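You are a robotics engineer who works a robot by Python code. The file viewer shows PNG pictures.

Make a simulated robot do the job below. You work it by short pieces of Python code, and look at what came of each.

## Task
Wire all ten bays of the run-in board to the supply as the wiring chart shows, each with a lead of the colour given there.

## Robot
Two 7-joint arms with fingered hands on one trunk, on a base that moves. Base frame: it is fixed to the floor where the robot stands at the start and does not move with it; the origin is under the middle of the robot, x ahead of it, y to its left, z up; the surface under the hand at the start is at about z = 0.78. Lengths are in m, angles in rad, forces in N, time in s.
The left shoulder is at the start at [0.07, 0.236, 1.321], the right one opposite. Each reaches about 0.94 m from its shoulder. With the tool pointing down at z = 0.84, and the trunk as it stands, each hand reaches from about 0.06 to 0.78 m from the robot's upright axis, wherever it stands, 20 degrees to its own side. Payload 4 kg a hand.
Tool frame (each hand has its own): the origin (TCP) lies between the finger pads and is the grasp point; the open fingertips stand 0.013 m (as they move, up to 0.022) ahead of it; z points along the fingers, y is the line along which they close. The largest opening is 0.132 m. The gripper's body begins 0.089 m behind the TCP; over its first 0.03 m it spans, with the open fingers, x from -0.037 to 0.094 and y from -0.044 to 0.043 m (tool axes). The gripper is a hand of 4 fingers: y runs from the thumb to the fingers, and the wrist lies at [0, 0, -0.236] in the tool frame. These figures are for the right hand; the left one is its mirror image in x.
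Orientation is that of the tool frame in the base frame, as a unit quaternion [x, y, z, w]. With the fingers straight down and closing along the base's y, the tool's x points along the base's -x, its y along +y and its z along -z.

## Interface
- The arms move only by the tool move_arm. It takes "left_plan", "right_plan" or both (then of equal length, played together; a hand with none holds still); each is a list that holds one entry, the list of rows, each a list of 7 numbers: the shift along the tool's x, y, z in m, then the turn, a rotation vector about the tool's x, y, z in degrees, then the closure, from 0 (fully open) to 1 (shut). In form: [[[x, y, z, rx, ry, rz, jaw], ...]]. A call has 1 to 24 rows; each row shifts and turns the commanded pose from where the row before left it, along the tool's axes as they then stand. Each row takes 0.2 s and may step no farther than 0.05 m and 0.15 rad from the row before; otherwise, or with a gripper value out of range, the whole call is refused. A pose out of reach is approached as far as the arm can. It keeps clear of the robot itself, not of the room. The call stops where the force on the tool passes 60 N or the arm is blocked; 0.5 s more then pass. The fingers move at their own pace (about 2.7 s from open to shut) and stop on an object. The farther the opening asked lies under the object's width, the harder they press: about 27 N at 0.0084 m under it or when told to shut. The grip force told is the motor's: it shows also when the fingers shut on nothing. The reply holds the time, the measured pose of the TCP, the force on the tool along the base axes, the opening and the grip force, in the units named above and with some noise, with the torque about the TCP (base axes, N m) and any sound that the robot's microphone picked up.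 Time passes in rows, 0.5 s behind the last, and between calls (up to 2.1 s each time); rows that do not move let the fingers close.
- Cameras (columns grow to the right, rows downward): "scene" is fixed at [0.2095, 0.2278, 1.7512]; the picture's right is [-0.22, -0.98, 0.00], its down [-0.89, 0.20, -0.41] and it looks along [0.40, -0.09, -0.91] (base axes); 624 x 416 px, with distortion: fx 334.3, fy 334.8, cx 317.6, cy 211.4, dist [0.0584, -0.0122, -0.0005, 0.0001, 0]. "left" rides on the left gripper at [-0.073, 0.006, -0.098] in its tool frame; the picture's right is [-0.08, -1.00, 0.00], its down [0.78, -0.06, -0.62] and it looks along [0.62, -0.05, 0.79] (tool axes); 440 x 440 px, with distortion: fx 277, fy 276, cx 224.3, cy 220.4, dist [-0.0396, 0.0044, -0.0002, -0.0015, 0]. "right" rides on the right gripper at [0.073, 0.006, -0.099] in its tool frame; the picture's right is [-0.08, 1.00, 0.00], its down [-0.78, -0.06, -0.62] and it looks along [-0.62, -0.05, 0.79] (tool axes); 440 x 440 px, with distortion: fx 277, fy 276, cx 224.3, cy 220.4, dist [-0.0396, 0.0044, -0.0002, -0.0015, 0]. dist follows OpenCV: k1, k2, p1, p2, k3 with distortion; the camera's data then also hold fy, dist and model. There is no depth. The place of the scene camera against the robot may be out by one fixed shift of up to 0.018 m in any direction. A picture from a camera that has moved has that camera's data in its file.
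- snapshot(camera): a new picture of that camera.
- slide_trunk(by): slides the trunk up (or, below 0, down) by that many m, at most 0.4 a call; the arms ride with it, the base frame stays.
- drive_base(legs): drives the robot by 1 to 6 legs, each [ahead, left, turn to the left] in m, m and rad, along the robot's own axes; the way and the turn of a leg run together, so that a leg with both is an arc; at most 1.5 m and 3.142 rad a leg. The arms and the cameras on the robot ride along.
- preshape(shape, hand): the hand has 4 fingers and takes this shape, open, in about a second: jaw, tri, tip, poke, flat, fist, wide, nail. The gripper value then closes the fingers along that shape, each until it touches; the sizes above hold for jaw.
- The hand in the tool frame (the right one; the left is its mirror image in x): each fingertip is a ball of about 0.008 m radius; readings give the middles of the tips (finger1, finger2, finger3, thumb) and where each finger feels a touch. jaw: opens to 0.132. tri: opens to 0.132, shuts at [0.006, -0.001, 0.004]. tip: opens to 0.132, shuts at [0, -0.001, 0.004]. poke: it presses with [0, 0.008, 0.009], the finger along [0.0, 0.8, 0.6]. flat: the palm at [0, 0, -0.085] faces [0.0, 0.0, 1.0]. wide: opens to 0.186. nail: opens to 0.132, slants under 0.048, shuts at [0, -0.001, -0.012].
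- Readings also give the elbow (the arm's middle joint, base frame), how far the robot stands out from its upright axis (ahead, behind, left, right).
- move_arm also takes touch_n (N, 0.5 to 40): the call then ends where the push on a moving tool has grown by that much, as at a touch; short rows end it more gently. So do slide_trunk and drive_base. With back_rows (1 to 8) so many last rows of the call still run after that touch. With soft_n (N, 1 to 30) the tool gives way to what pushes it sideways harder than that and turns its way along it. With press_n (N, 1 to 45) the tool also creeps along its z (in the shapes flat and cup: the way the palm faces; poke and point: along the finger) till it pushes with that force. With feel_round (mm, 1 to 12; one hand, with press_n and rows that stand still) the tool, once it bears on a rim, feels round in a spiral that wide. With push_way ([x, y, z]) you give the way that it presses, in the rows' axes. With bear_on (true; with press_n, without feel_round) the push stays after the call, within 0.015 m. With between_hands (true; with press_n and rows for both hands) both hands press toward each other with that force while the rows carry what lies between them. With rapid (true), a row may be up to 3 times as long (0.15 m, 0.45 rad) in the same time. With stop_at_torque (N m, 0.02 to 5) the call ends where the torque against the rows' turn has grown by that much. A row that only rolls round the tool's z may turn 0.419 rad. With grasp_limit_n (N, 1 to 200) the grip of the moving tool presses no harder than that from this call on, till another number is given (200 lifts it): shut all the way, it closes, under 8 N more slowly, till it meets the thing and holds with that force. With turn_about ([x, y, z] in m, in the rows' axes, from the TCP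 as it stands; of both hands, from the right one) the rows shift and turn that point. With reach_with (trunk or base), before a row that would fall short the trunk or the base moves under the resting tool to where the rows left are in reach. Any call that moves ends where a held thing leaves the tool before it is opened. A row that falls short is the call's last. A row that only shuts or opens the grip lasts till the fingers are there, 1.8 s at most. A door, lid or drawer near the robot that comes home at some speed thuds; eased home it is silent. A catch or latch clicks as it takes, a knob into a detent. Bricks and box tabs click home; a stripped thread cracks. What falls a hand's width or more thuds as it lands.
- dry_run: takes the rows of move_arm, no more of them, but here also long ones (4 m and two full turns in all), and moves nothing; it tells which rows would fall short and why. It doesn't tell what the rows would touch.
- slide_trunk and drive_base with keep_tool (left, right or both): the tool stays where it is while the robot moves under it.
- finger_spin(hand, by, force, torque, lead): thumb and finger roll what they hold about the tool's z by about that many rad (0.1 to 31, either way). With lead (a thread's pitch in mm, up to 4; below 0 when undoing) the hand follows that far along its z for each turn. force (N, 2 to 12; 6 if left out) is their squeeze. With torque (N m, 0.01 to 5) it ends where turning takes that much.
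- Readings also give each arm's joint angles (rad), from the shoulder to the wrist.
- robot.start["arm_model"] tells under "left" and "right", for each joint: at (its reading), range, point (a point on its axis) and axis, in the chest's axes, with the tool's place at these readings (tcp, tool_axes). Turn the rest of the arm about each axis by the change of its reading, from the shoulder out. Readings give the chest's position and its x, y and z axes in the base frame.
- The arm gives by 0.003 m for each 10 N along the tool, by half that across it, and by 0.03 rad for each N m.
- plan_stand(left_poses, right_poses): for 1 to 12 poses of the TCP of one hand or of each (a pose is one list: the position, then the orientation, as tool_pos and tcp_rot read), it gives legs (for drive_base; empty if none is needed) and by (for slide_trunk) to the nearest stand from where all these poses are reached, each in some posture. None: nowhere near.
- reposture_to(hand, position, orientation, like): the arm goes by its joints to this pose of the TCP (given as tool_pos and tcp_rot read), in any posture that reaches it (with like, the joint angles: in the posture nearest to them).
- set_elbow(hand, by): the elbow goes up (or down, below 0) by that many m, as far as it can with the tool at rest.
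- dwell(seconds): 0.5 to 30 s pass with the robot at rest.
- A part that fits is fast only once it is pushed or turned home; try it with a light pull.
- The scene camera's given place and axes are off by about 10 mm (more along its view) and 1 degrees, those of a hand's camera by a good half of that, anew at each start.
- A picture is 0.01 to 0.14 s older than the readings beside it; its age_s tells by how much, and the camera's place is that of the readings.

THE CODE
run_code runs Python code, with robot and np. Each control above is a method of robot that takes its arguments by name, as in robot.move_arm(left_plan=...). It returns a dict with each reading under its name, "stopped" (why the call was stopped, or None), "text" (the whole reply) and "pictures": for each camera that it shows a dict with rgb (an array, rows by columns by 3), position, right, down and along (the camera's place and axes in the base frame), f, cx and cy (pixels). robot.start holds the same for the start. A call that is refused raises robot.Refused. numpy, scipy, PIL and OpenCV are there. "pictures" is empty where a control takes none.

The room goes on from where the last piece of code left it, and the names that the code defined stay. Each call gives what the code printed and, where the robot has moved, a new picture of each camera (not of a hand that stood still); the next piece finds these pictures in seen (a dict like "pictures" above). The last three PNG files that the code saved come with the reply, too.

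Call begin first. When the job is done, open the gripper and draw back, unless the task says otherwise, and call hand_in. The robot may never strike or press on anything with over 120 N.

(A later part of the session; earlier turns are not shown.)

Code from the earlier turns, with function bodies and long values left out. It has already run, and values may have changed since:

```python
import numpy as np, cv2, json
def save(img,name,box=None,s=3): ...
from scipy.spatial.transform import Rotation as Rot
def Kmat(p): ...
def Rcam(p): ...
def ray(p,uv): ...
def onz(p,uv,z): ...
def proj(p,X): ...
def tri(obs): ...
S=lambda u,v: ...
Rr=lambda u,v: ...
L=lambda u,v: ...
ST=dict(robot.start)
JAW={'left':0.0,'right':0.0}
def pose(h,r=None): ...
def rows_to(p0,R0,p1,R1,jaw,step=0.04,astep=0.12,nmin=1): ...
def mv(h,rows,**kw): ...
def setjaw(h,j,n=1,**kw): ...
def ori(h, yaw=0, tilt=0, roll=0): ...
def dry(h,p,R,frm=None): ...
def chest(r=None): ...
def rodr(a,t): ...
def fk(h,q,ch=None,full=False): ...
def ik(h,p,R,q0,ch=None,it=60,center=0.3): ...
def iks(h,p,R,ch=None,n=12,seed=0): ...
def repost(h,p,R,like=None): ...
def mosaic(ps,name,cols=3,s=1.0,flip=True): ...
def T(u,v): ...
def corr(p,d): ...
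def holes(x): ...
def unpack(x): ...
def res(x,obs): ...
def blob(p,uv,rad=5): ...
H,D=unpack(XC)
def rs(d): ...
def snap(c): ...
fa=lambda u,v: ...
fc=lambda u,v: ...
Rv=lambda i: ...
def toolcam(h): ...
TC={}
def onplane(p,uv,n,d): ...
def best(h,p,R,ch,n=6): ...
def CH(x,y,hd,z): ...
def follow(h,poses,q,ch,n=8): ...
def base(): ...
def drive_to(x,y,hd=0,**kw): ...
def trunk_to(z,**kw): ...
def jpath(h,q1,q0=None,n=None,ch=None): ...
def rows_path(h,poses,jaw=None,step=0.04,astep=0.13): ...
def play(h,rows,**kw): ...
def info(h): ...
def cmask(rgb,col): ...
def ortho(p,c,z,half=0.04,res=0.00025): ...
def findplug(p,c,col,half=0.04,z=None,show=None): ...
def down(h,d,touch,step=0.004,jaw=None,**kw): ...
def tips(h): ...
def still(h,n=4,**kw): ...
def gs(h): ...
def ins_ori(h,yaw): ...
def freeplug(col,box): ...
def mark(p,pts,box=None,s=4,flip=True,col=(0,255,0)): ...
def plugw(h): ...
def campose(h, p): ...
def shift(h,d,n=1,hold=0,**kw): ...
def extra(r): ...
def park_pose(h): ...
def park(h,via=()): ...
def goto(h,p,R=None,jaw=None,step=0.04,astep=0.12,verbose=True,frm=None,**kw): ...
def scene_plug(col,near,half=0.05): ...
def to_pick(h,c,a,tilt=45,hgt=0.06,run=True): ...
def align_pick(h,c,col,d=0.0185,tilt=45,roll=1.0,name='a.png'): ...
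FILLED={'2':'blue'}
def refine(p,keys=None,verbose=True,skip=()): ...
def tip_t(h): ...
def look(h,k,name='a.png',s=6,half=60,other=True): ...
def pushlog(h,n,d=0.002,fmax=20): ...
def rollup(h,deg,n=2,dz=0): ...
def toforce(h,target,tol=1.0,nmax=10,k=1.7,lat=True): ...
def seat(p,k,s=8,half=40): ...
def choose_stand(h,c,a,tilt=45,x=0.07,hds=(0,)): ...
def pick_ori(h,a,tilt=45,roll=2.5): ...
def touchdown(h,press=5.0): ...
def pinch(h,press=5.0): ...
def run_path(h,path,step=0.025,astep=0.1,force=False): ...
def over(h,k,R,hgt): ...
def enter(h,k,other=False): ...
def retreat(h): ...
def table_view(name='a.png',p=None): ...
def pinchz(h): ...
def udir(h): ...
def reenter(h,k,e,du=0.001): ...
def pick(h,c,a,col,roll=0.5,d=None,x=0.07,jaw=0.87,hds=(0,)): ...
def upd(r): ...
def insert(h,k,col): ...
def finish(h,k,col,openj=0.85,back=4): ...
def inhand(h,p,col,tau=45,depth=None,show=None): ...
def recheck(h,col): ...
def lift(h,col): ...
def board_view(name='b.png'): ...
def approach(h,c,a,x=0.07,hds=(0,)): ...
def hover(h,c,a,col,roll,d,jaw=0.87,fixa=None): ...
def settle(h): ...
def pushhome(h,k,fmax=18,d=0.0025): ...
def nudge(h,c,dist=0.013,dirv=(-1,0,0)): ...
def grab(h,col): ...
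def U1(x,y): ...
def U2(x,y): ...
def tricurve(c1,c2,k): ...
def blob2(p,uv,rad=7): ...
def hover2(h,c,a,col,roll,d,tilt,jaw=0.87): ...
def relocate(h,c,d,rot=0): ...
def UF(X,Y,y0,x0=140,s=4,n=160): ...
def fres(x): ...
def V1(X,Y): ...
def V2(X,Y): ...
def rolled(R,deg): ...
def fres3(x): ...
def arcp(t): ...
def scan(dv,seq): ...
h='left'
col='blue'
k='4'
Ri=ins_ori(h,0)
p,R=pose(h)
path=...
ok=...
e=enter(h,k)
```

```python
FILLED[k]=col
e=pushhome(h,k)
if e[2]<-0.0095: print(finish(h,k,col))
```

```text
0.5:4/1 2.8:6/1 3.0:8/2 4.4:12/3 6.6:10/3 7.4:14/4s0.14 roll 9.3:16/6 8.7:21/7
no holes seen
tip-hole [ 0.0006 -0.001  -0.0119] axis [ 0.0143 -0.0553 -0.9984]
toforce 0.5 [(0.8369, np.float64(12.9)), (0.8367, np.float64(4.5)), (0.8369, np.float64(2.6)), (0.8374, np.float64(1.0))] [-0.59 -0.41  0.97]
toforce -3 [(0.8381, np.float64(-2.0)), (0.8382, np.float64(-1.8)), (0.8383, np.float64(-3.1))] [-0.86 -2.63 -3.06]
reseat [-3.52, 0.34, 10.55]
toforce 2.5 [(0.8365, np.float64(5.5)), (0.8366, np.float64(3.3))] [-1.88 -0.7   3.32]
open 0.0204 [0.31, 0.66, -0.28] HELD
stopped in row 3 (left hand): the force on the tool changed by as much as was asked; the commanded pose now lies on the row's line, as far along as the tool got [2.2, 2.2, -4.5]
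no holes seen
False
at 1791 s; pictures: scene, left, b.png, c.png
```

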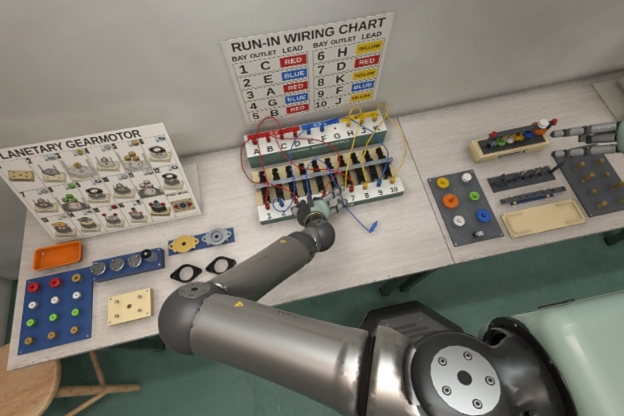

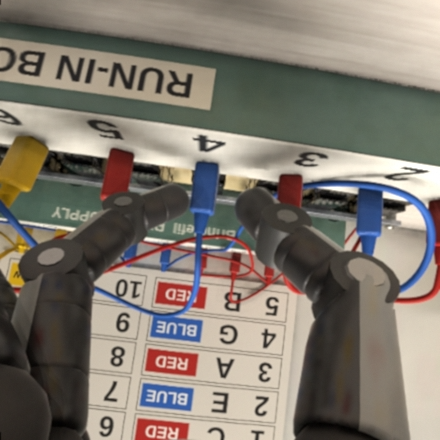

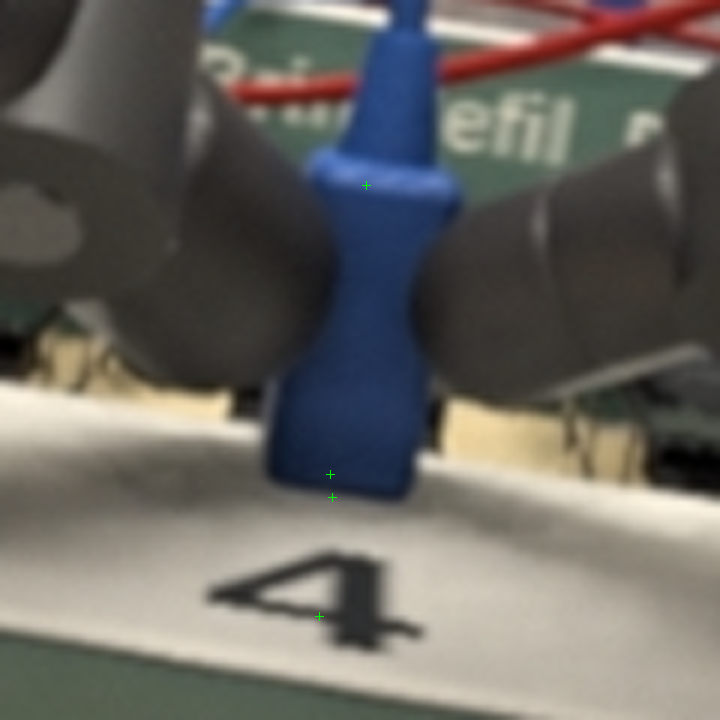

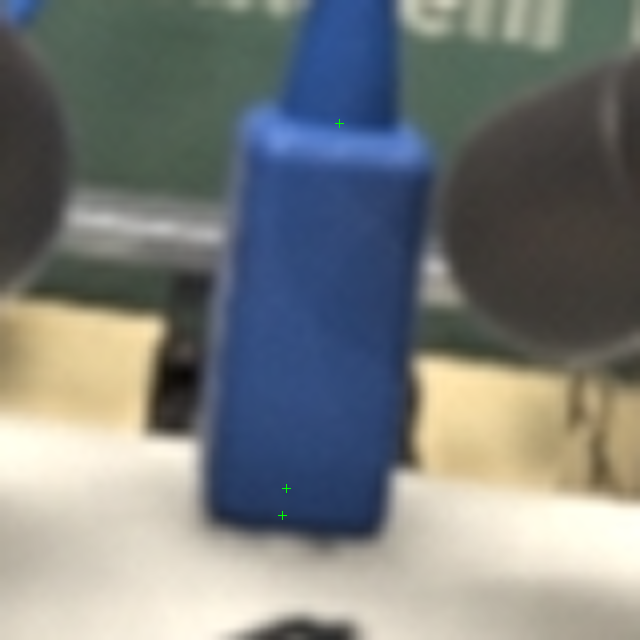

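```python
r=upd(robot.dwell(seconds=0.5)); print(r['text'])
gs(h); print(tips(h))
p=snap('scene'); save(p['rgb'][160:245,290:390],'a.png',None,10)
p=snap(h); save(p['rgb'][130:350,0:220][::-1,::-1].copy(),'b.png',None,4)
```

```text
time_s: 1791.9
left_tool_pos: [0.621, 0.1711, 0.8428]
left_tcp_rot: [0.924, 0.018, 0.381, 0.03]
left_wrist_force: [2.9, 2.7, -4.6]
left_mean force: [2.97, 1.43, -4.18]
left_ft_torque: [0.36, 0.12, 0.25]
left_width: 0.0204
left_finger_force: 0.0
left_shape: tip
left_fingertips: [[-0.0233, 0.1018, -0.0124], [0.0002, 0.018, 0.0048], [0.0227, 0.1064, -0.0148], [0.0, -0.0198, 0.0039]]
left_joint angles: [1.178, 1.112, -2.053, 1.909, 0.072, -0.724, 0.216]
left_elbow: [0.2877, 0.3974, 1.2499]
right_tool_pos: [0.5276, -0.4907, 1.0819]
right_tcp_rot: [0.0, 0.953, -0.003, 0.302]
right_wrist_force: [-0.5, -1.8, 0.3]
right_mean force: [-0.08, -0.03, 0.23]
right_ft_torque: [0.05, -0.02, -0.01]
right_width: 0.0195
right_finger_force: 0.0
right_shape: tip
right_fingertips: [[0.0237, 0.1007, -0.011], [0.0007, 0.0176, 0.0059], [-0.0233, 0.1038, -0.0125], [0.0008, -0.0199, 0.0042]]
right_joint angles: [0.466, 1.447, -0.319, 2.449, -1.358, -0.44, 0.84]
right_elbow: [0.1743, -0.7137, 1.297]
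trunk travel left (down, up): [-0.81, 0.13]
robot x, y, heading: [0.0581, -0.1351, 0.0]
stands out: [0.582, 0.288, 0.614, 0.654]
chest position: [0.063, -0.1338, 1.3297]
chest axes: [[1.0, -0.0019, -0.0033], [0.0019, 1.0, -0.0003], [0.0033, 0.0003, 1.0]]
stops so far: 1
1791.9 [-0.0233  0.1018 -0.0124  0.0002  0.018   0.0048  0.0227  0.1064 -0.0148  0.     -0.0198  0.0039] 0.0 0.0204 None
[[0.5968 0.0688 0.8422]
 [0.6247 0.153  0.8408]
 [0.6278 0.0669 0.8766]
 [0.6235 0.1907 0.8387]]
at 1792 s; pictures: scene, a.png, b.png
```

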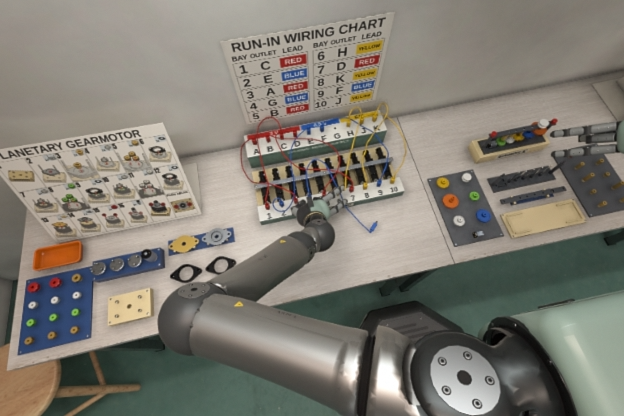

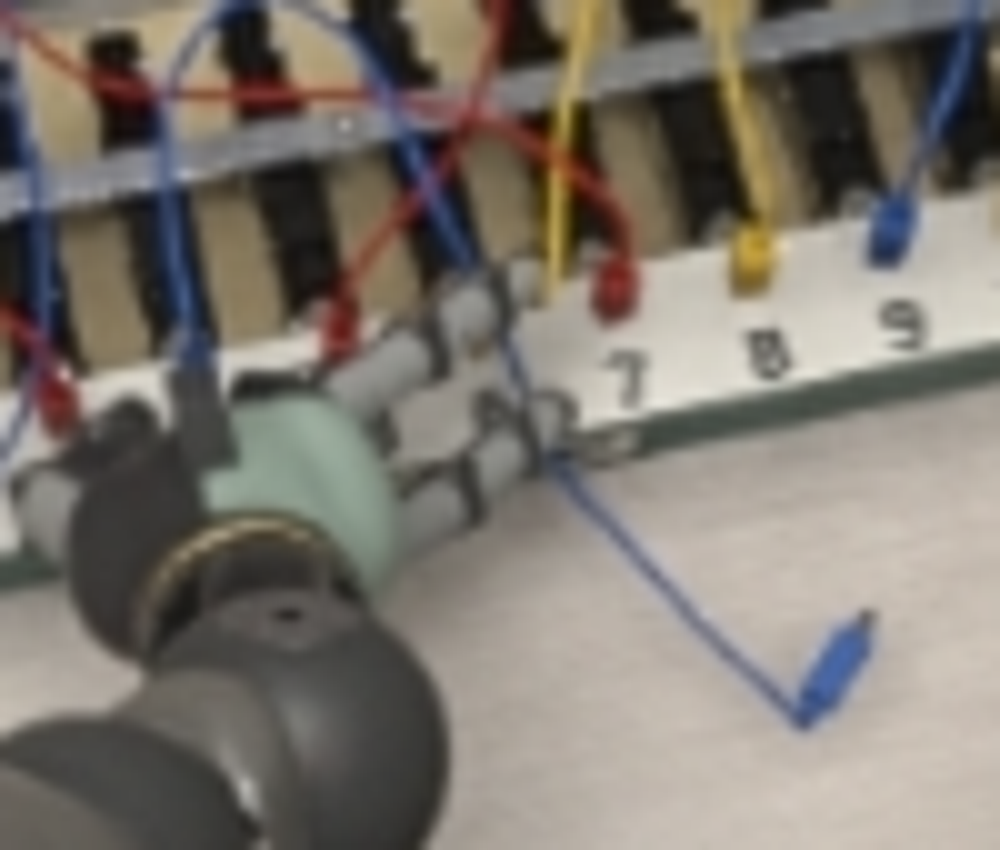

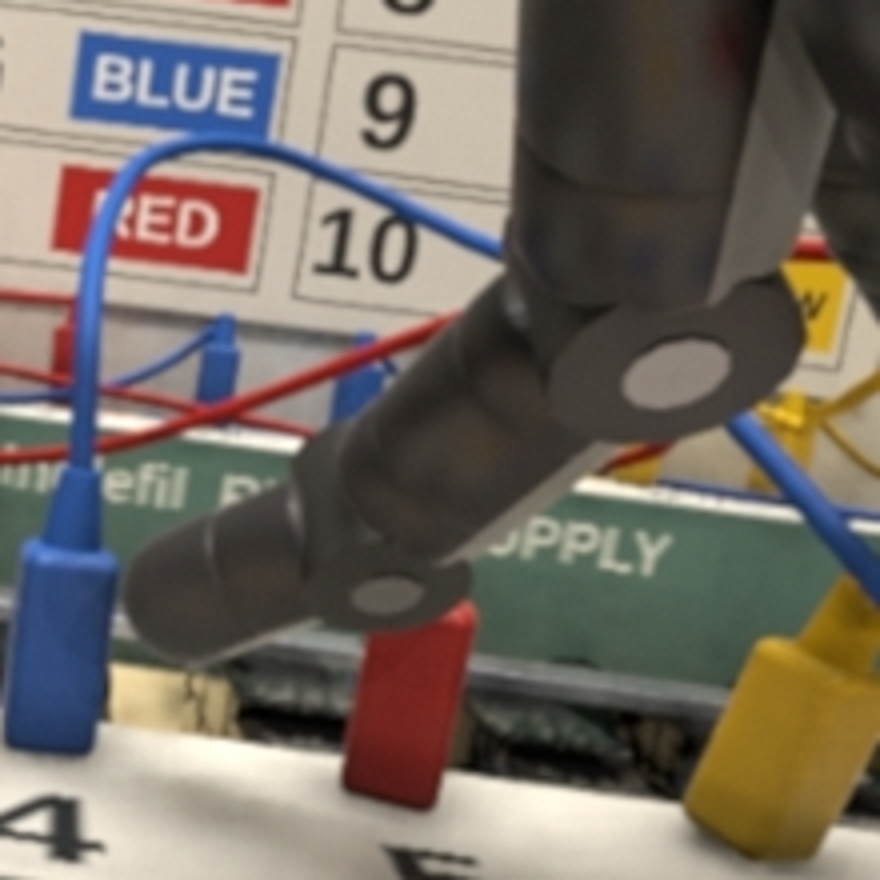

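```python
for i in range(3):
    r=shift(h,[0.002,0.0005,-0.003],2,3); print(r[h+'_mean force'],r[h+'_ft_torque'])
    if np.linalg.norm(r[h+'_mean force'])<1.0: break
print(tips(h))
# right camera: look at the hook from the right front
tgt=np.array([0.635,0.07,0.87]); Rr_=ori('right',55,-45); camdir=Rr_.apply(TC['right']['along']); cam=tgt-camdir*0.27+[0,0,0.09]
pr=cam-Rr_.apply(TC['right']['position']); print(cam,pr)
print(robot.dry_run(right_plan=[rows_path('right',[(pr+[0,-0.05,0.08],Rr_),(pr,Rr_)],step=0.3,astep=0.8)])['text'])
```

```text
[1.78, 1.93, -3.4] [0.27, 0.07, 0.2]
[1.27, 1.2, -2.11] [0.11, 0.03, 0.14]
[0.33, 0.37, -0.24] [-0.02, 0.03, 0.02]
[[0.5997 0.068  0.8394]
 [0.6286 0.1519 0.8365]
 [0.6294 0.0649 0.8764]
 [0.6279 0.1896 0.8337]]
[ 0.4726 -0.1433  0.9916] [ 0.5455 -0.0533  0.9758]
every row is in reach
right fingertips at the last pose, as now bent (base frame): [[0.448, -0.015, 0.968], [0.532, -0.04, 0.973], [0.464, 0.012, 1.002], [0.562, -0.062, 0.974]]
at 1797 s; pictures: scene, left
```

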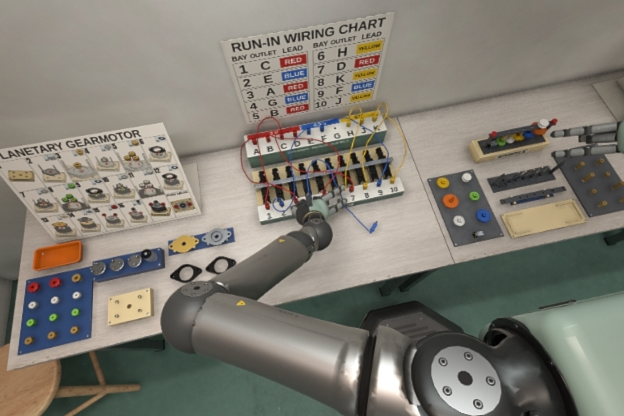

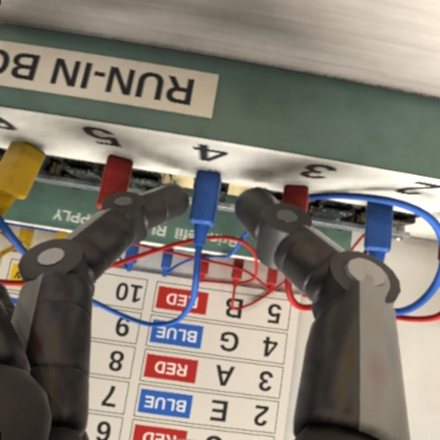

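```python
cam=tgt-camdir*0.22+[0,0,0.07]; pr=cam-Rr_.apply(TC['right']['position']); print(pr)
ok=run_path('right',[(pr+[-0.02,-0.08,0.08],Rr_),(pr,Rr_)]); still('right',2)
p=snap('right'); uv=proj(p,tgt)[0]; x0,y0=int(np.clip(uv[0]-70,0,300)),int(np.clip(uv[1]-70,0,300))
save(p['rgb'][y0:y0+140,x0:x0+140][::-1,::-1].copy(),'a.png',None,7)
```

```text
[ 0.5756 -0.0138  0.9499]
right [0.5733, -0.0122, 0.95] q [0.836, 0.396, -1.204, 1.861, -0.801, -0.73, -0.222] el [0.3813, -0.4766, 1.1171] F [0.7, -0.1, 0.6] w 0.0195 grip 0.0
at 1803 s; pictures: scene, right, a.png
```

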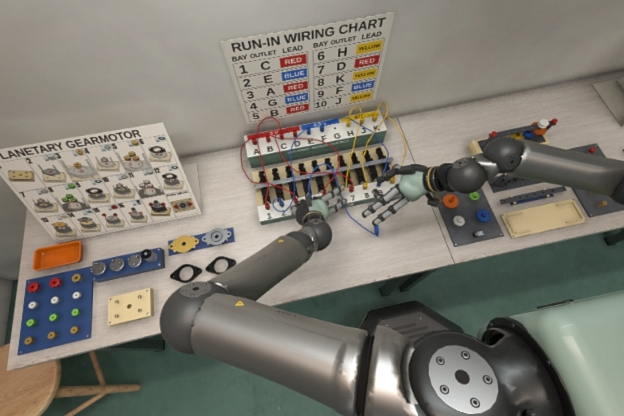

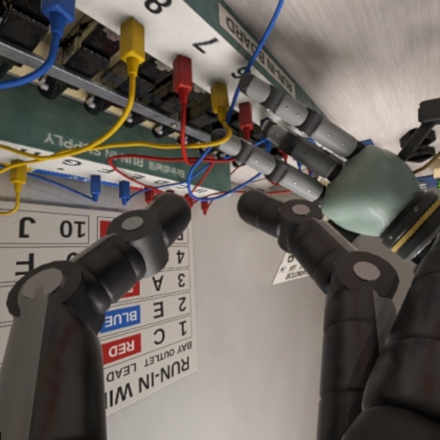

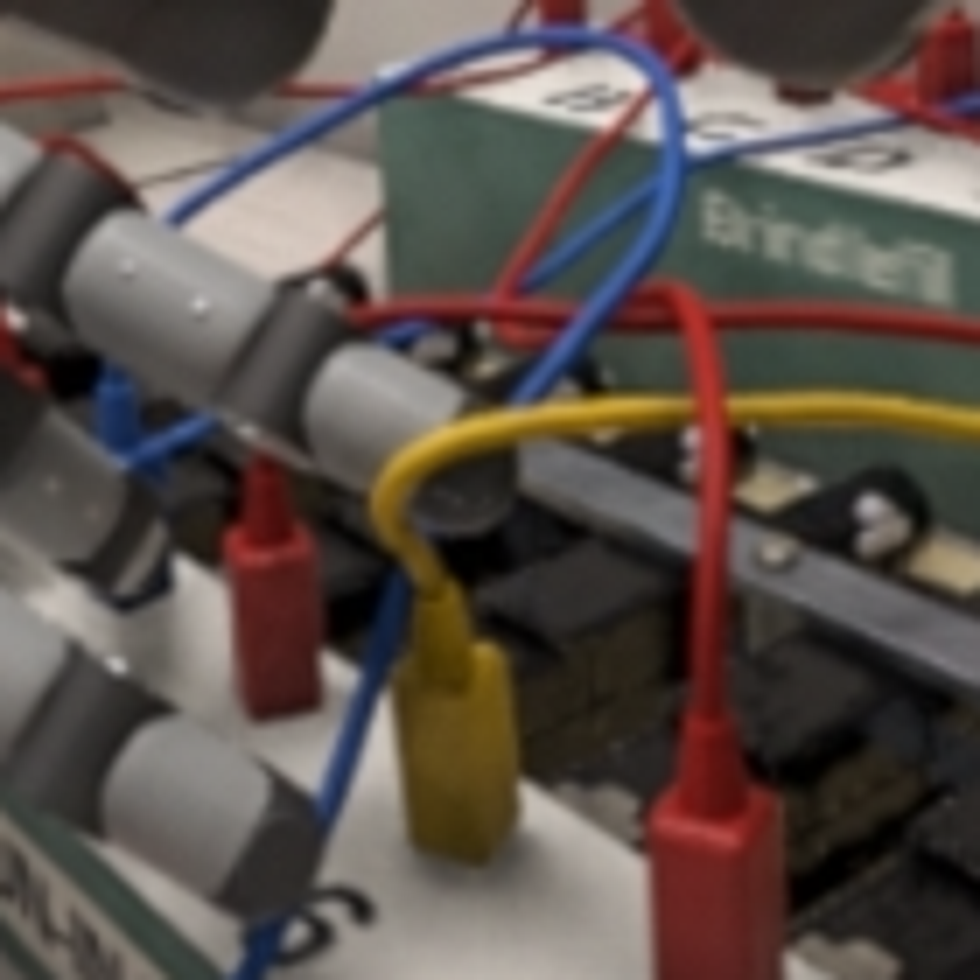

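```python
def sideview():
    p=snap('right'); return p['rgb'][y0:y0+140,x0:x0+140][::-1,::-1]
ims=[]
p0,R0=pose(h); piv=tips(h)[2]+[0,0,0]; dR=Rot.from_euler('z',6,degrees=True); R1=dR*R0; p1_=piv+dR.apply(p0-piv)+[0.001,0,0]; print(p0,p1_)
r=mv(h,rows_to(p0,R0,p1_,R1,JAW[h],nmin=5)+[[0,0,0,0,0,0,JAW[h]]]*3,touch_n=3); print(r['stopped'],r[h+'_mean force'],tips(h)); ims.append(sideview())
for j in (0.92,1.0):
    r=setjaw(h,j,3,grasp_limit_n=5); print(r[h+'_mean force'],r[h+'_ft_torque'],tips(h),r.get(h+'_touch')); ims.append(sideview())
save(np.hstack(ims).copy(),'a.png',None,4)
```

```text
[0.6252 0.1724 0.8357] [0.6152 0.1714 0.8357]
None [0.66, 0.36, -0.04] [[0.6012 0.065  0.8368]
 [0.6208 0.1515 0.834 ]
 [0.6309 0.0651 0.8733]
 [0.6159 0.1889 0.8313]]
[0.25, 0.01, 0.46] [0.0, 0.01, 0.05] [[0.604  0.0692 0.8336]
 [0.6215 0.157  0.8324]
 [0.635  0.0714 0.8679]
 [0.6159 0.1843 0.8325]] None
[0.4, -0.09, 0.49] [-0.09, -0.01, 0.01] [[0.6027 0.0669 0.8353]
 [0.6202 0.1627 0.8317]
 [0.6346 0.0727 0.8679]
 [0.6174 0.1761 0.8316]] None
at 1810 s; pictures: scene, left, a.png
```

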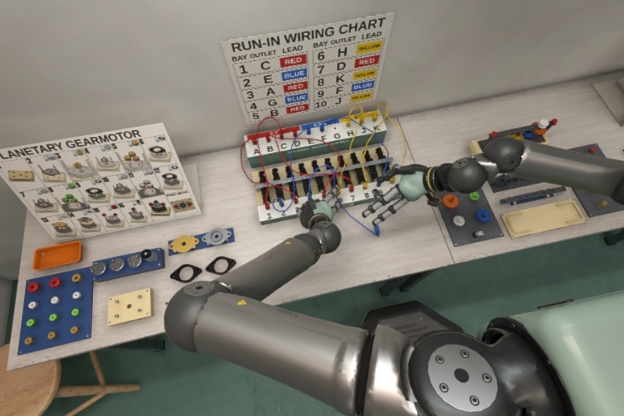

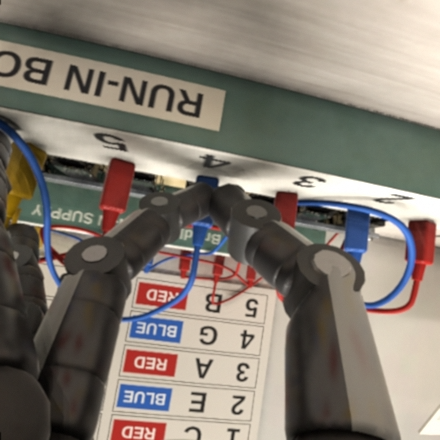

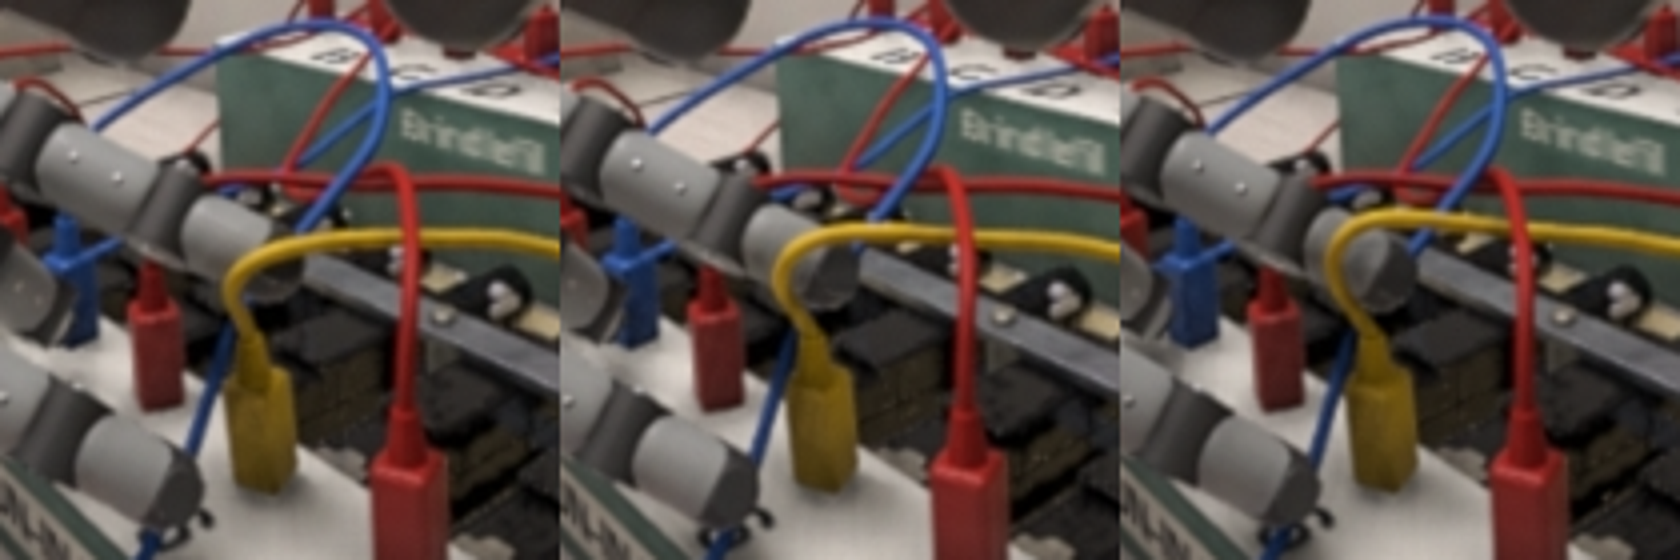

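```python
ims=[]
for i in range(4):
    r=shift(h,[0.0005,0.006,0],3,3,touch_n=2.5); print(r['stopped'],r[h+'_mean force'],r[h+'_ft_torque'],tips(h)[2],r.get(h+'_touch')); ims.append(sideview())
    if r['stopped'] or np.linalg.norm(r[h+'_mean force'])>2.5: break
save(np.hstack(ims).copy(),'a.png',None,3)
```

```text
None [0.24, -0.28, 0.34] [-0.03, 0.0, -0.01] [0.6412 0.0966 0.8595] None
None [-0.18, 0.14, 0.45] [-0.03, -0.01, 0.01] [0.6421 0.1024 0.8589] None
None [0.24, -0.18, 0.2] [-0.03, -0.03, 0.01] [0.6424 0.1093 0.8586] None
None [-0.12, -0.73, -0.14] [0.04, 0.06, -0.04] [0.6427 0.1175 0.8599] None
at 1821 s; pictures: scene, left, a.png
```

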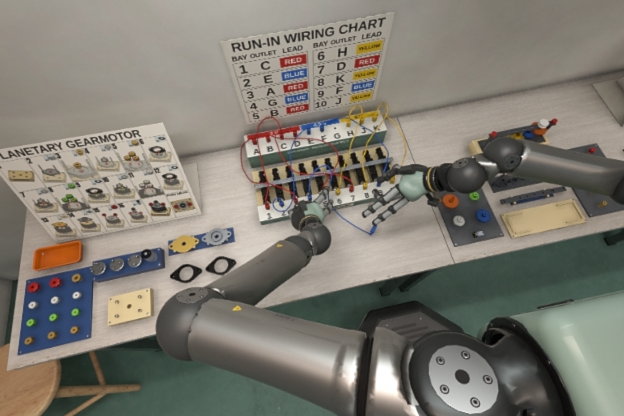

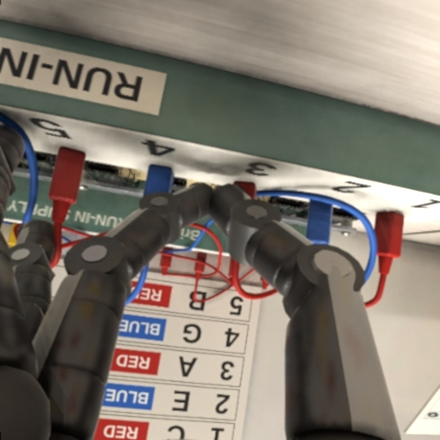

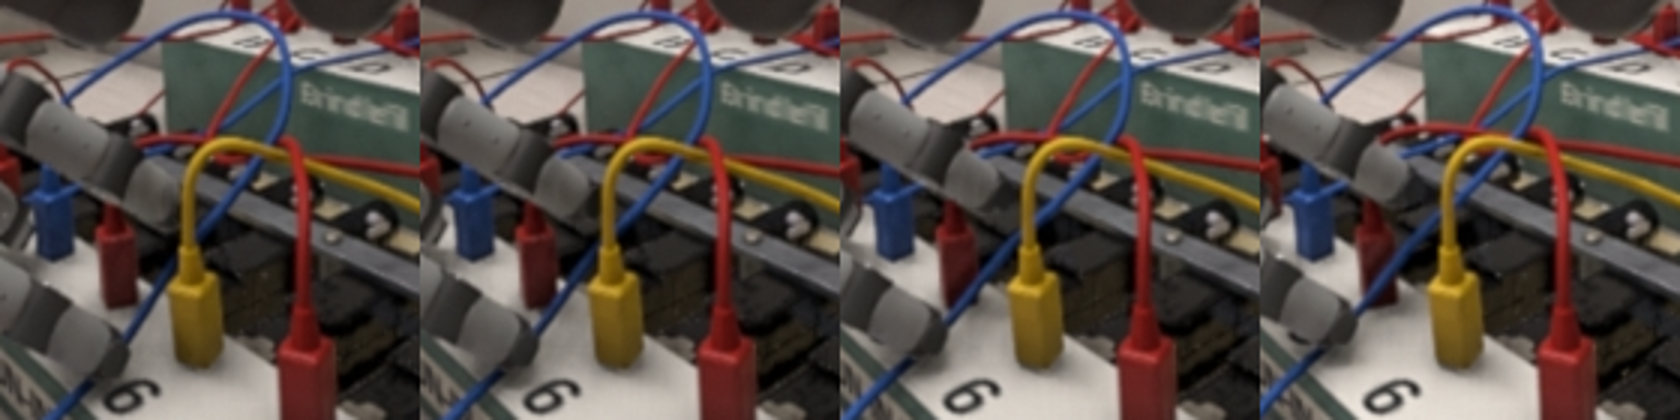

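```python
r=shift(h,[-0.002,-0.012,0],3,2,touch_n=2.5); print(r['stopped'],r[h+'_mean force'])
ims=[]
for i in range(3):
    r=mv(h,[[0,0,-0.007,0,0,0,JAW[h]]]*4+[[0,0,0,0,0,0,JAW[h]]]*3,touch_n=2.5); print(r['stopped'],r[h+'_mean force'],tips(h)[2]); ims.append(sideview())
    if r['stopped']: break
save(np.hstack(ims).copy(),'a.png',None,3)
```

```text
None [-0.11, -0.6, -0.1]
None [-0.16, 0.12, 0.1] [0.6166 0.0919 0.8832]
None [0.1, -0.13, -0.18] [0.596  0.0906 0.9049]
None [-0.12, -0.09, 0.36] [0.5759 0.0907 0.9259]
at 1833 s; pictures: scene, left, a.png
```

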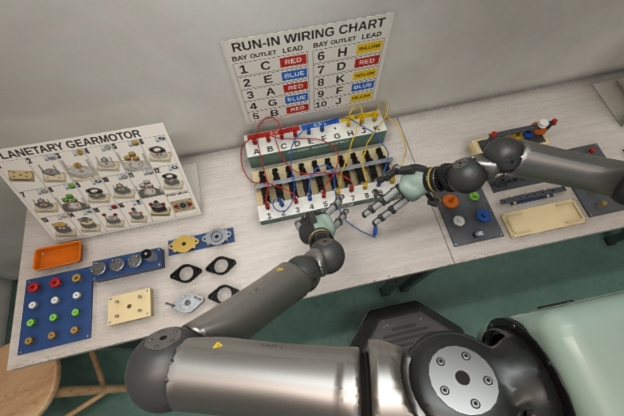

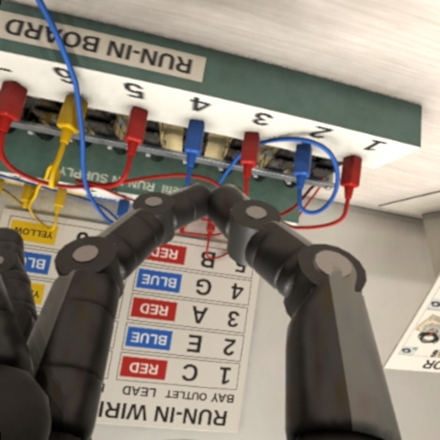

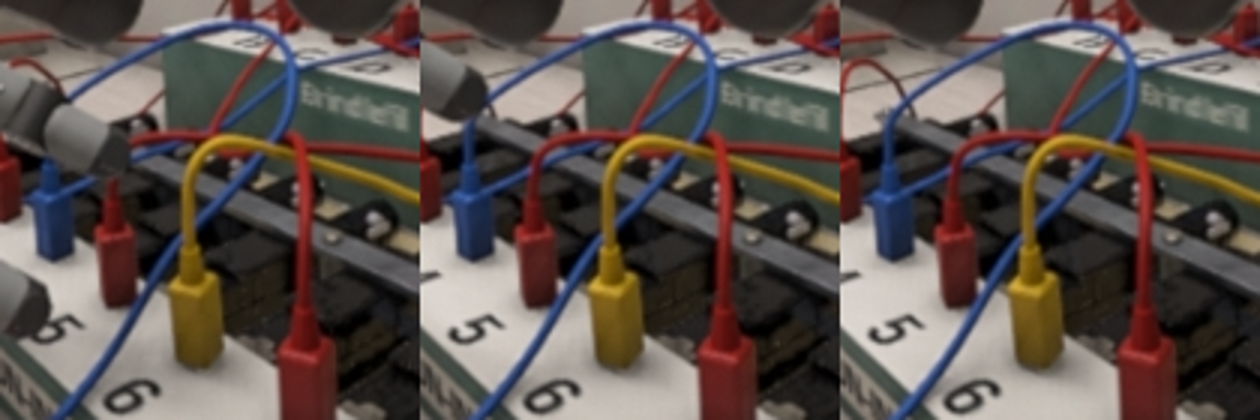

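```python
p,R=pose('right'); park('right',[(p+[-0.03,-0.1,0.08],R)])
retreat('left'); setjaw('left',0.82,1); drive_to(0.06,0.12); PL=table_view(); board_view()
```

```text
right [0.5271, -0.4958, 1.0805] q [0.899, 1.543, -0.817, 2.44, -1.223, -0.412, 0.815] el [0.1646, -0.7182, 1.3284] F [-1.3, 0.1, 0.0] w 0.0195 grip 0.1
left [0.5062, 0.1799, 0.9952] q [1.295, 1.562, -1.873, 2.515, -0.351, -0.935, 0.422] el [0.1577, 0.4466, 1.313] F [-0.8, -0.4, 0.0] w 0.0001 grip 4.6
base [0.0616, 0.1224, 0.003] None
0 blue [ 0.505 -0.008] [ 0.92 -0.39]
at 1845 s; pictures: scene, right, left, a.png, b.png
```

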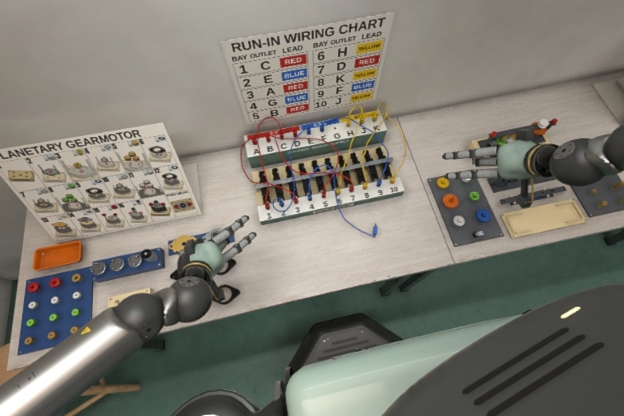

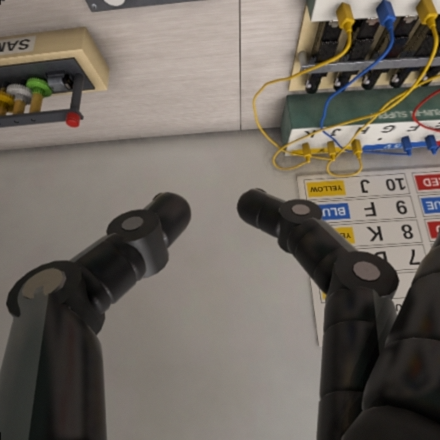

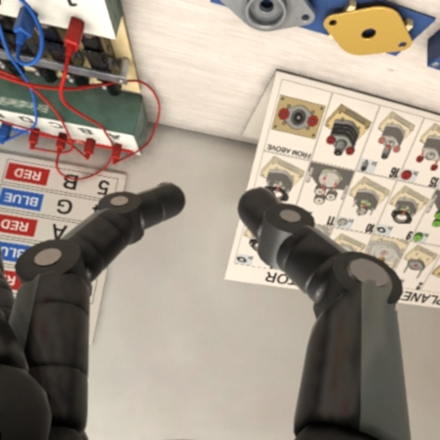

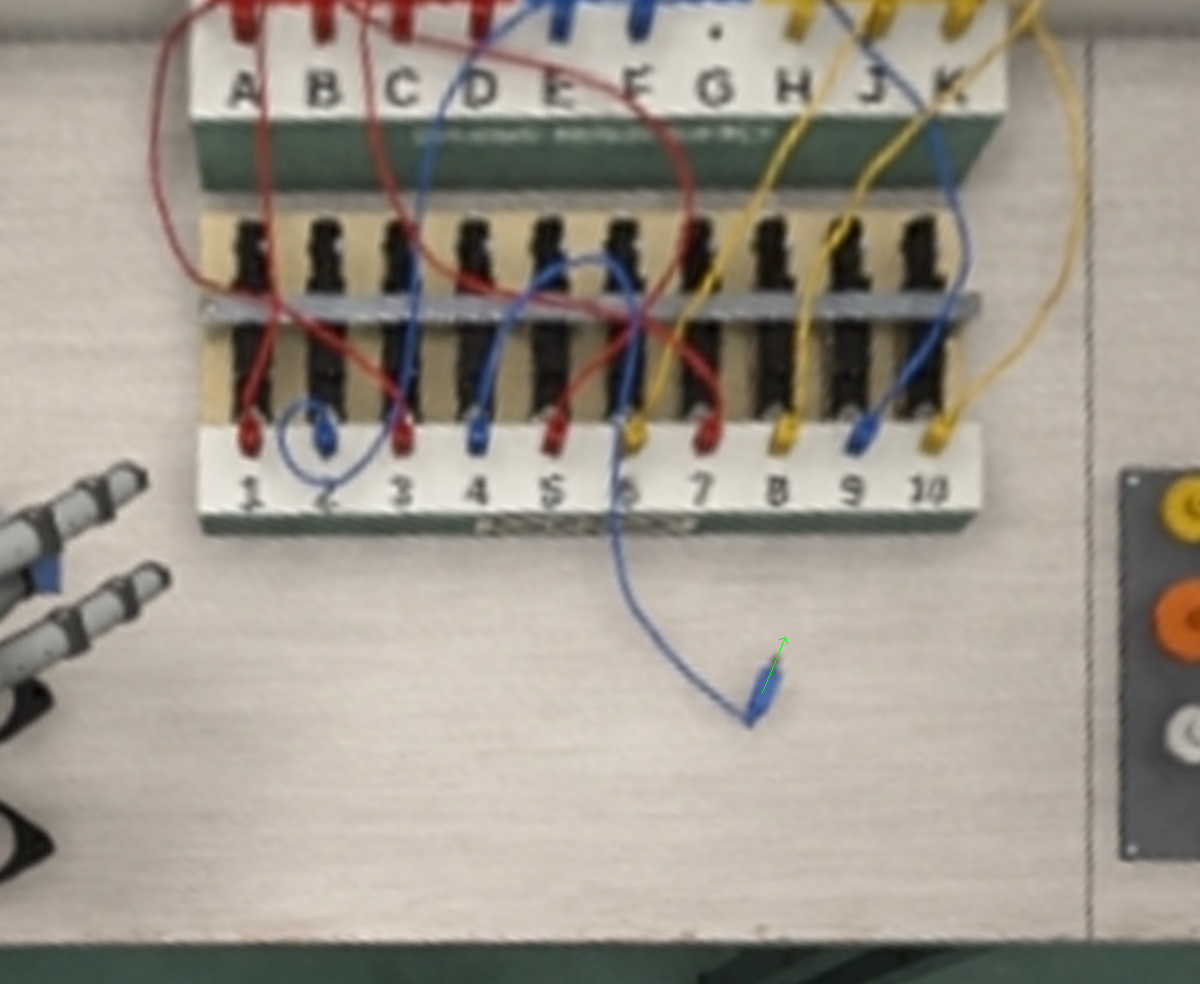

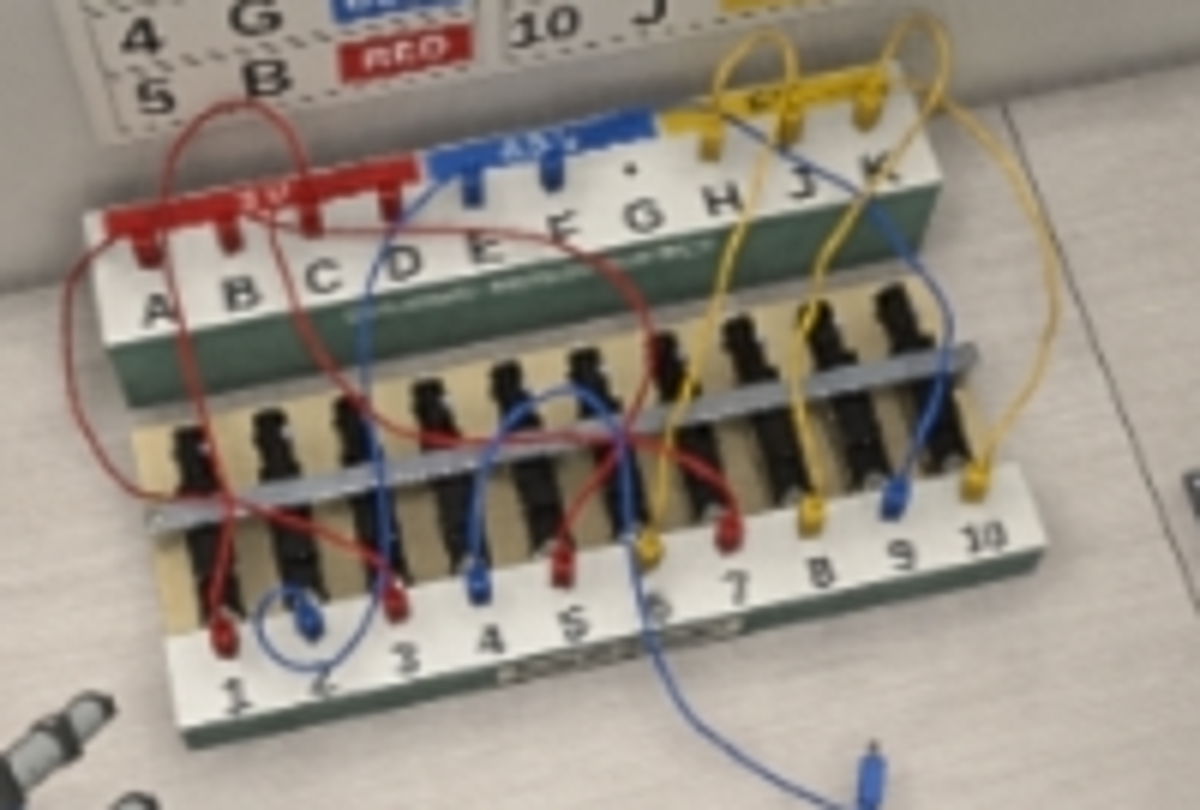

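```python
park('left')
h='right'; col='blue'; c,a=PL[0][1],PL[0][2]
for x in (0.05,-0.05,-0.15):
    print(x,choose_stand(h,c,a,x=x))
Rk=pick_ori(h,a,45,2.0)
for x in (0.0,-0.1,-0.2):
  for dy in (0.3,0.4,0.5):
    ch=CH(x,c[1]+dy,0,ST['chest position'][2]); q,e_,mg=ik(h,np.r_[c[:2],0.8],Rk,[0.0,0.9,-0.3,1.4,-0.95,-1.4,-1.8],ch,center=0.2); print(x,dy,q.round(2),round(e_,4),round(mg,2))
```

```text
left [0.5277, 0.4811, 1.0781] q [1.592, 1.543, -1.522, 2.456, -1.218, -0.424, 0.846] el [0.1734, 0.7047, 1.3303] F [0.0, 0.3, -0.4] w 0.0222 grip 0.1
[(np.float64(0.05), np.float64(0.492), 0, np.float64(2.03)), (np.float64(0.07), np.float64(0.542), 0, np.float64(1.95)), (np.float64(0.1), np.float64(0.592), 0, np.float64(1.84)), (np.float64(0.12), np.float64(0.642), 0, np.float64(1.71)), (np.float64(0.16), np.float64(0.692), 0, np.float64(1.57)), (np.float64(0.16), np.float64(0.742), 0, np.float64(1.4))]
0.05 (np.float64(0.16), np.float64(0.742), 0, np.float64(1.4))
[(np.float64(0.28), np.float64(0.492), 0, np.float64(1.8)), (np.float64(0.22), np.float64(0.542), 0, np.float64(1.72)), (np.float64(0.18), np.float64(0.592), 0, np.float64(1.61)), (np.float64(0.16), np.float64(0.642), 0, np.float64(1.48)), (np.float64(0.16), np.float64(0.692), 0, np.float64(1.33)), (np.float64(0.18), np.float64(0.742), 0, np.float64(1.14))]
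-0.05 (np.float64(0.28), np.float64(0.492), 0, np.float64(1.8))
[(np.float64(0.43), np.float64(0.492), 0, np.float64(1.48)), (np.float64(0.37), np.float64(0.542), 0, np.float64(1.4)), (np.float64(0.33), np.float64(0.592), 0, np.float64(1.28)), (np.float64(0.32), np.float64(0.642), 0, np.float64(1.14)), (np.float64(0.33), np.float64(0.692), 0, np.float64(0.95)), (np.float64(-0.01), np.float64(0.742), 0, np.float64(0.68))]
-0.15 (np.float64(0.43), np.float64(0.492), 0, np.float64(1.48))
0.0 0.3 [ 1.17  0.82 -2.11  1.9  -0.47 -1.26 -2.06] 0.0 0.46
0.0 0.4 [ 1.09  1.1  -2.1   1.88  0.08 -1.06 -2.66] 0.0 0.34
0.0 0.5 [ 0.88  1.28 -1.85  1.77  0.12 -0.81 -2.83] 0.0 0.18
-0.1 0.3 [ 1.14  0.74 -1.93  1.62 -0.52 -1.07 -2.19] 0.0 0.64
-0.1 0.4 [ 1.14  0.94 -1.97  1.61 -0.25 -0.91 -2.45] 0.0 0.55
-0.1 0.5 [ 1.1   1.08 -1.94  1.5  -0.13 -0.7  -2.62] 0.0 0.38
-0.2 0.3 [ 1.18  0.55 -1.91  1.24 -0.53 -0.84 -2.25] 0.0 0.66
-0.2 0.4 [ 1.19  0.72 -1.95  1.23 -0.37 -0.7  -2.39] 0.0 0.61
-0.2 0.5 [ 1.18  0.82 -1.99  1.1  -0.25 -0.5  -2.5 ] 0.0 0.5
at 1846 s; pictures: scene, left
```

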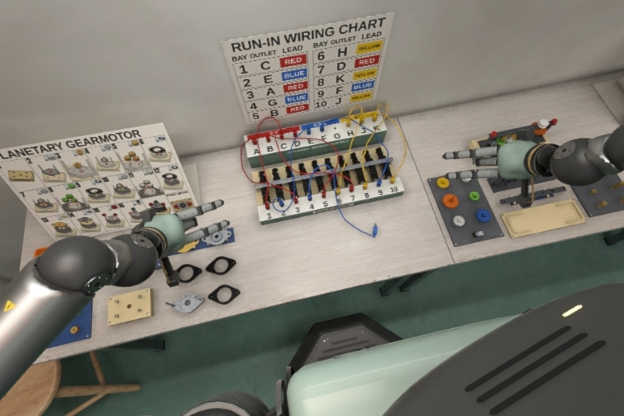

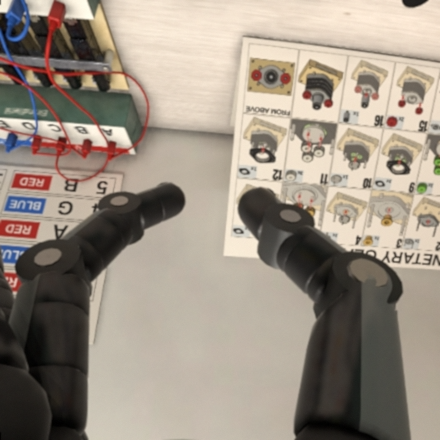

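```python
drive_to(-0.08,0.33); setjaw(h,0.82)
ok=to_pick(h,c,a); print(ok)
if ok:
    c,a=hover(h,c,a,col,2.0,0.0178); z=settle(h); print(z)
```

```text
base [-0.0796, 0.3302, -0.001] None
[ 1.16  0.91 -1.88  1.82 -0.52 -1.11 -2.24] 0.0 0.68
every row is in reach
[[0.41, -0.02, 1.05], [0.43, -0.01, 1.02], [0.45, 0.0, 0.99], [0.46, 0.01, 0.98], [0.47, 0.01, 0.98], [0.48, 0.01, 0.93], [0.48, 0.01, 0.89], [0.49, -0.0, 0.84]]
right [0.492, -0.0009, 0.8411] q [0.979, 0.963, -1.674, 1.841, -0.419, -1.147, -2.447] el [0.1728, -0.1764, 1.2007] F [0.4, -0.4, 0.3] w 0.0231 grip 0.0
True
plug [ 0.5042 -0.0084  0.788 ] [ 0.924  -0.3825  0.    ] 0.0112
plug [ 0.5031 -0.0086  0.788 ] [ 0.9268 -0.3755  0.    ] 0.0114
plug [ 0.5035 -0.0081  0.788 ] [ 0.926  -0.3774  0.    ] 0.0115 rest [ 0.0006 -0.0003  0.    ]
touch True tips z [0.8232 0.7927 0.791  0.7924] touch None
pinch z 0.7921 [0.19, -0.2, 4.83] [0.07, -0.07, -0.01] [0.823  0.7927 0.7907 0.7925]
0.7921
at 1864 s; pictures: scene, right, left, a.png, b.png
```

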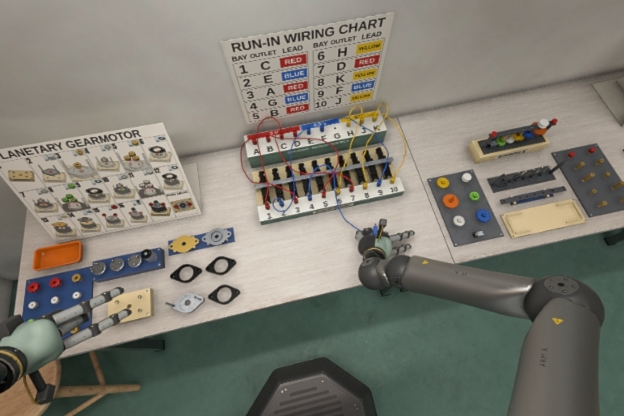

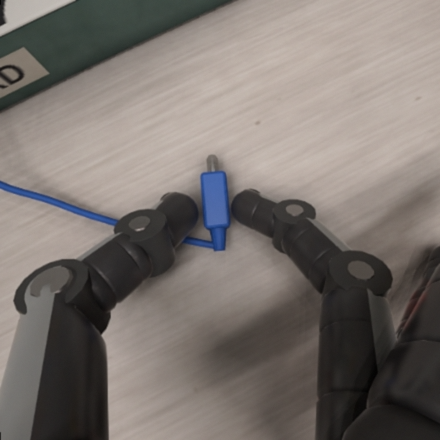

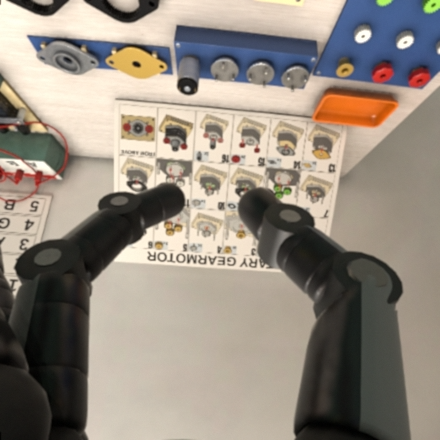

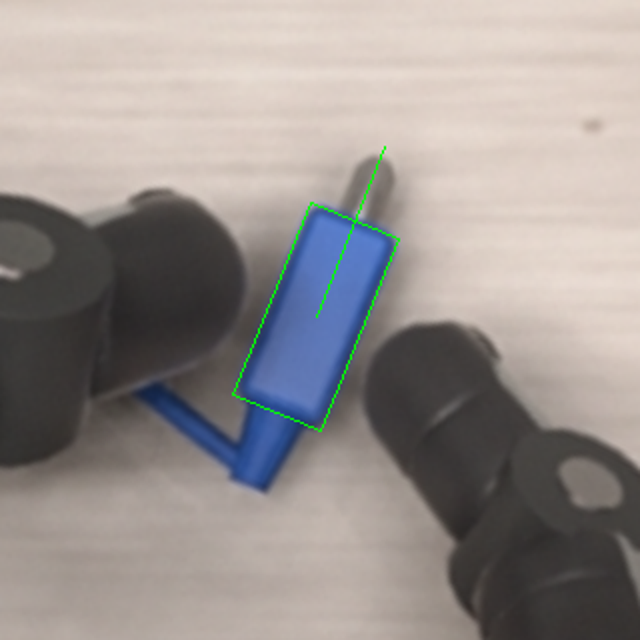

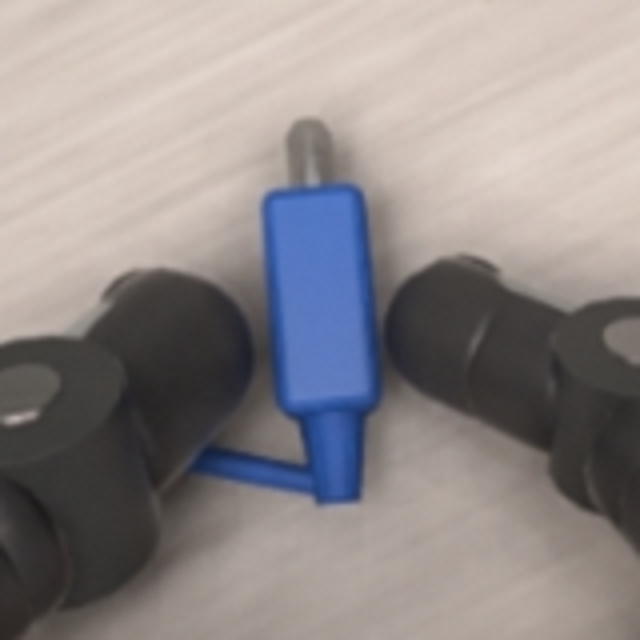

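```python
grab(h,col)
k='G'; Ri=ins_ori(h,0); p,R=pose(h); print(p,H[k])
path=[(p+[0.0,0.03,0.08],R),(np.array([0.50,0.06,0.98]),ori(h,120,35)),(np.array([0.52,0.08,1.04]),ori(h,85,10)),(np.array([0.55,0.08,1.08]),ori(h,50,-20))]
ok=run_path(h,path); print(ok)
if ok:
    drive_to(0.07,0.32,keep_tool=h)
    ok=run_path(h,[(np.array([0.62,0.06,1.13]),Ri)]); print(ok)
p=snap('scene'); save(p['rgb'][60:240,240:440],'a.png',None,5)
```

```text
1865.8 [ 0.0235  0.0915 -0.0042  0.0009  0.0124  0.0065 -0.0233  0.0942 -0.0063 -0.0002 -0.0141  0.0046] 3.8 0.0072 [None, [-0.0004, 0.0064, 0.0056], [-0.0266, 0.0952, -0.0004], [-0.0031, -0.0116, 0.009]]
z 0.7921 [-0.16, 0.17, 5.62] [-0.2, 0.11, -0.02]
1869.3 [ 0.0222  0.0794  0.0029 -0.0001  0.0112  0.0054 -0.023   0.0769  0.0042  0.     -0.0135  0.0033] 12.3 0.0073 [None, [0.0003, 0.0059, 0.0049], None, [0.0002, -0.0057, 0.0038]]
inhand front 0.0170 lat -0.0006 slope -0.048 width 0.0113
[ 0.4989 -0.0052  0.8222] [0.8536 0.0346 0.8519]
right [0.5505, 0.0809, 1.08] q [1.908, 0.841, -1.943, 1.607, -1.086, 0.251, -0.056] el [0.2326, -0.1477, 1.4027] F [-0.3, 0.1, -0.2] w 0.0072 grip 11.7
True
base [0.0701, 0.3182, 0.0] None
right [0.62, 0.06, 1.1302] q [1.948, 1.129, -1.874, 2.375, -1.15, -0.585, 1.162] el [0.3047, -0.2194, 1.3909] F [-0.1, 0.0, -0.2] w 0.0069 grip 12.4
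True
at 1883 s; pictures: scene, right, left, b.png, a.png
```

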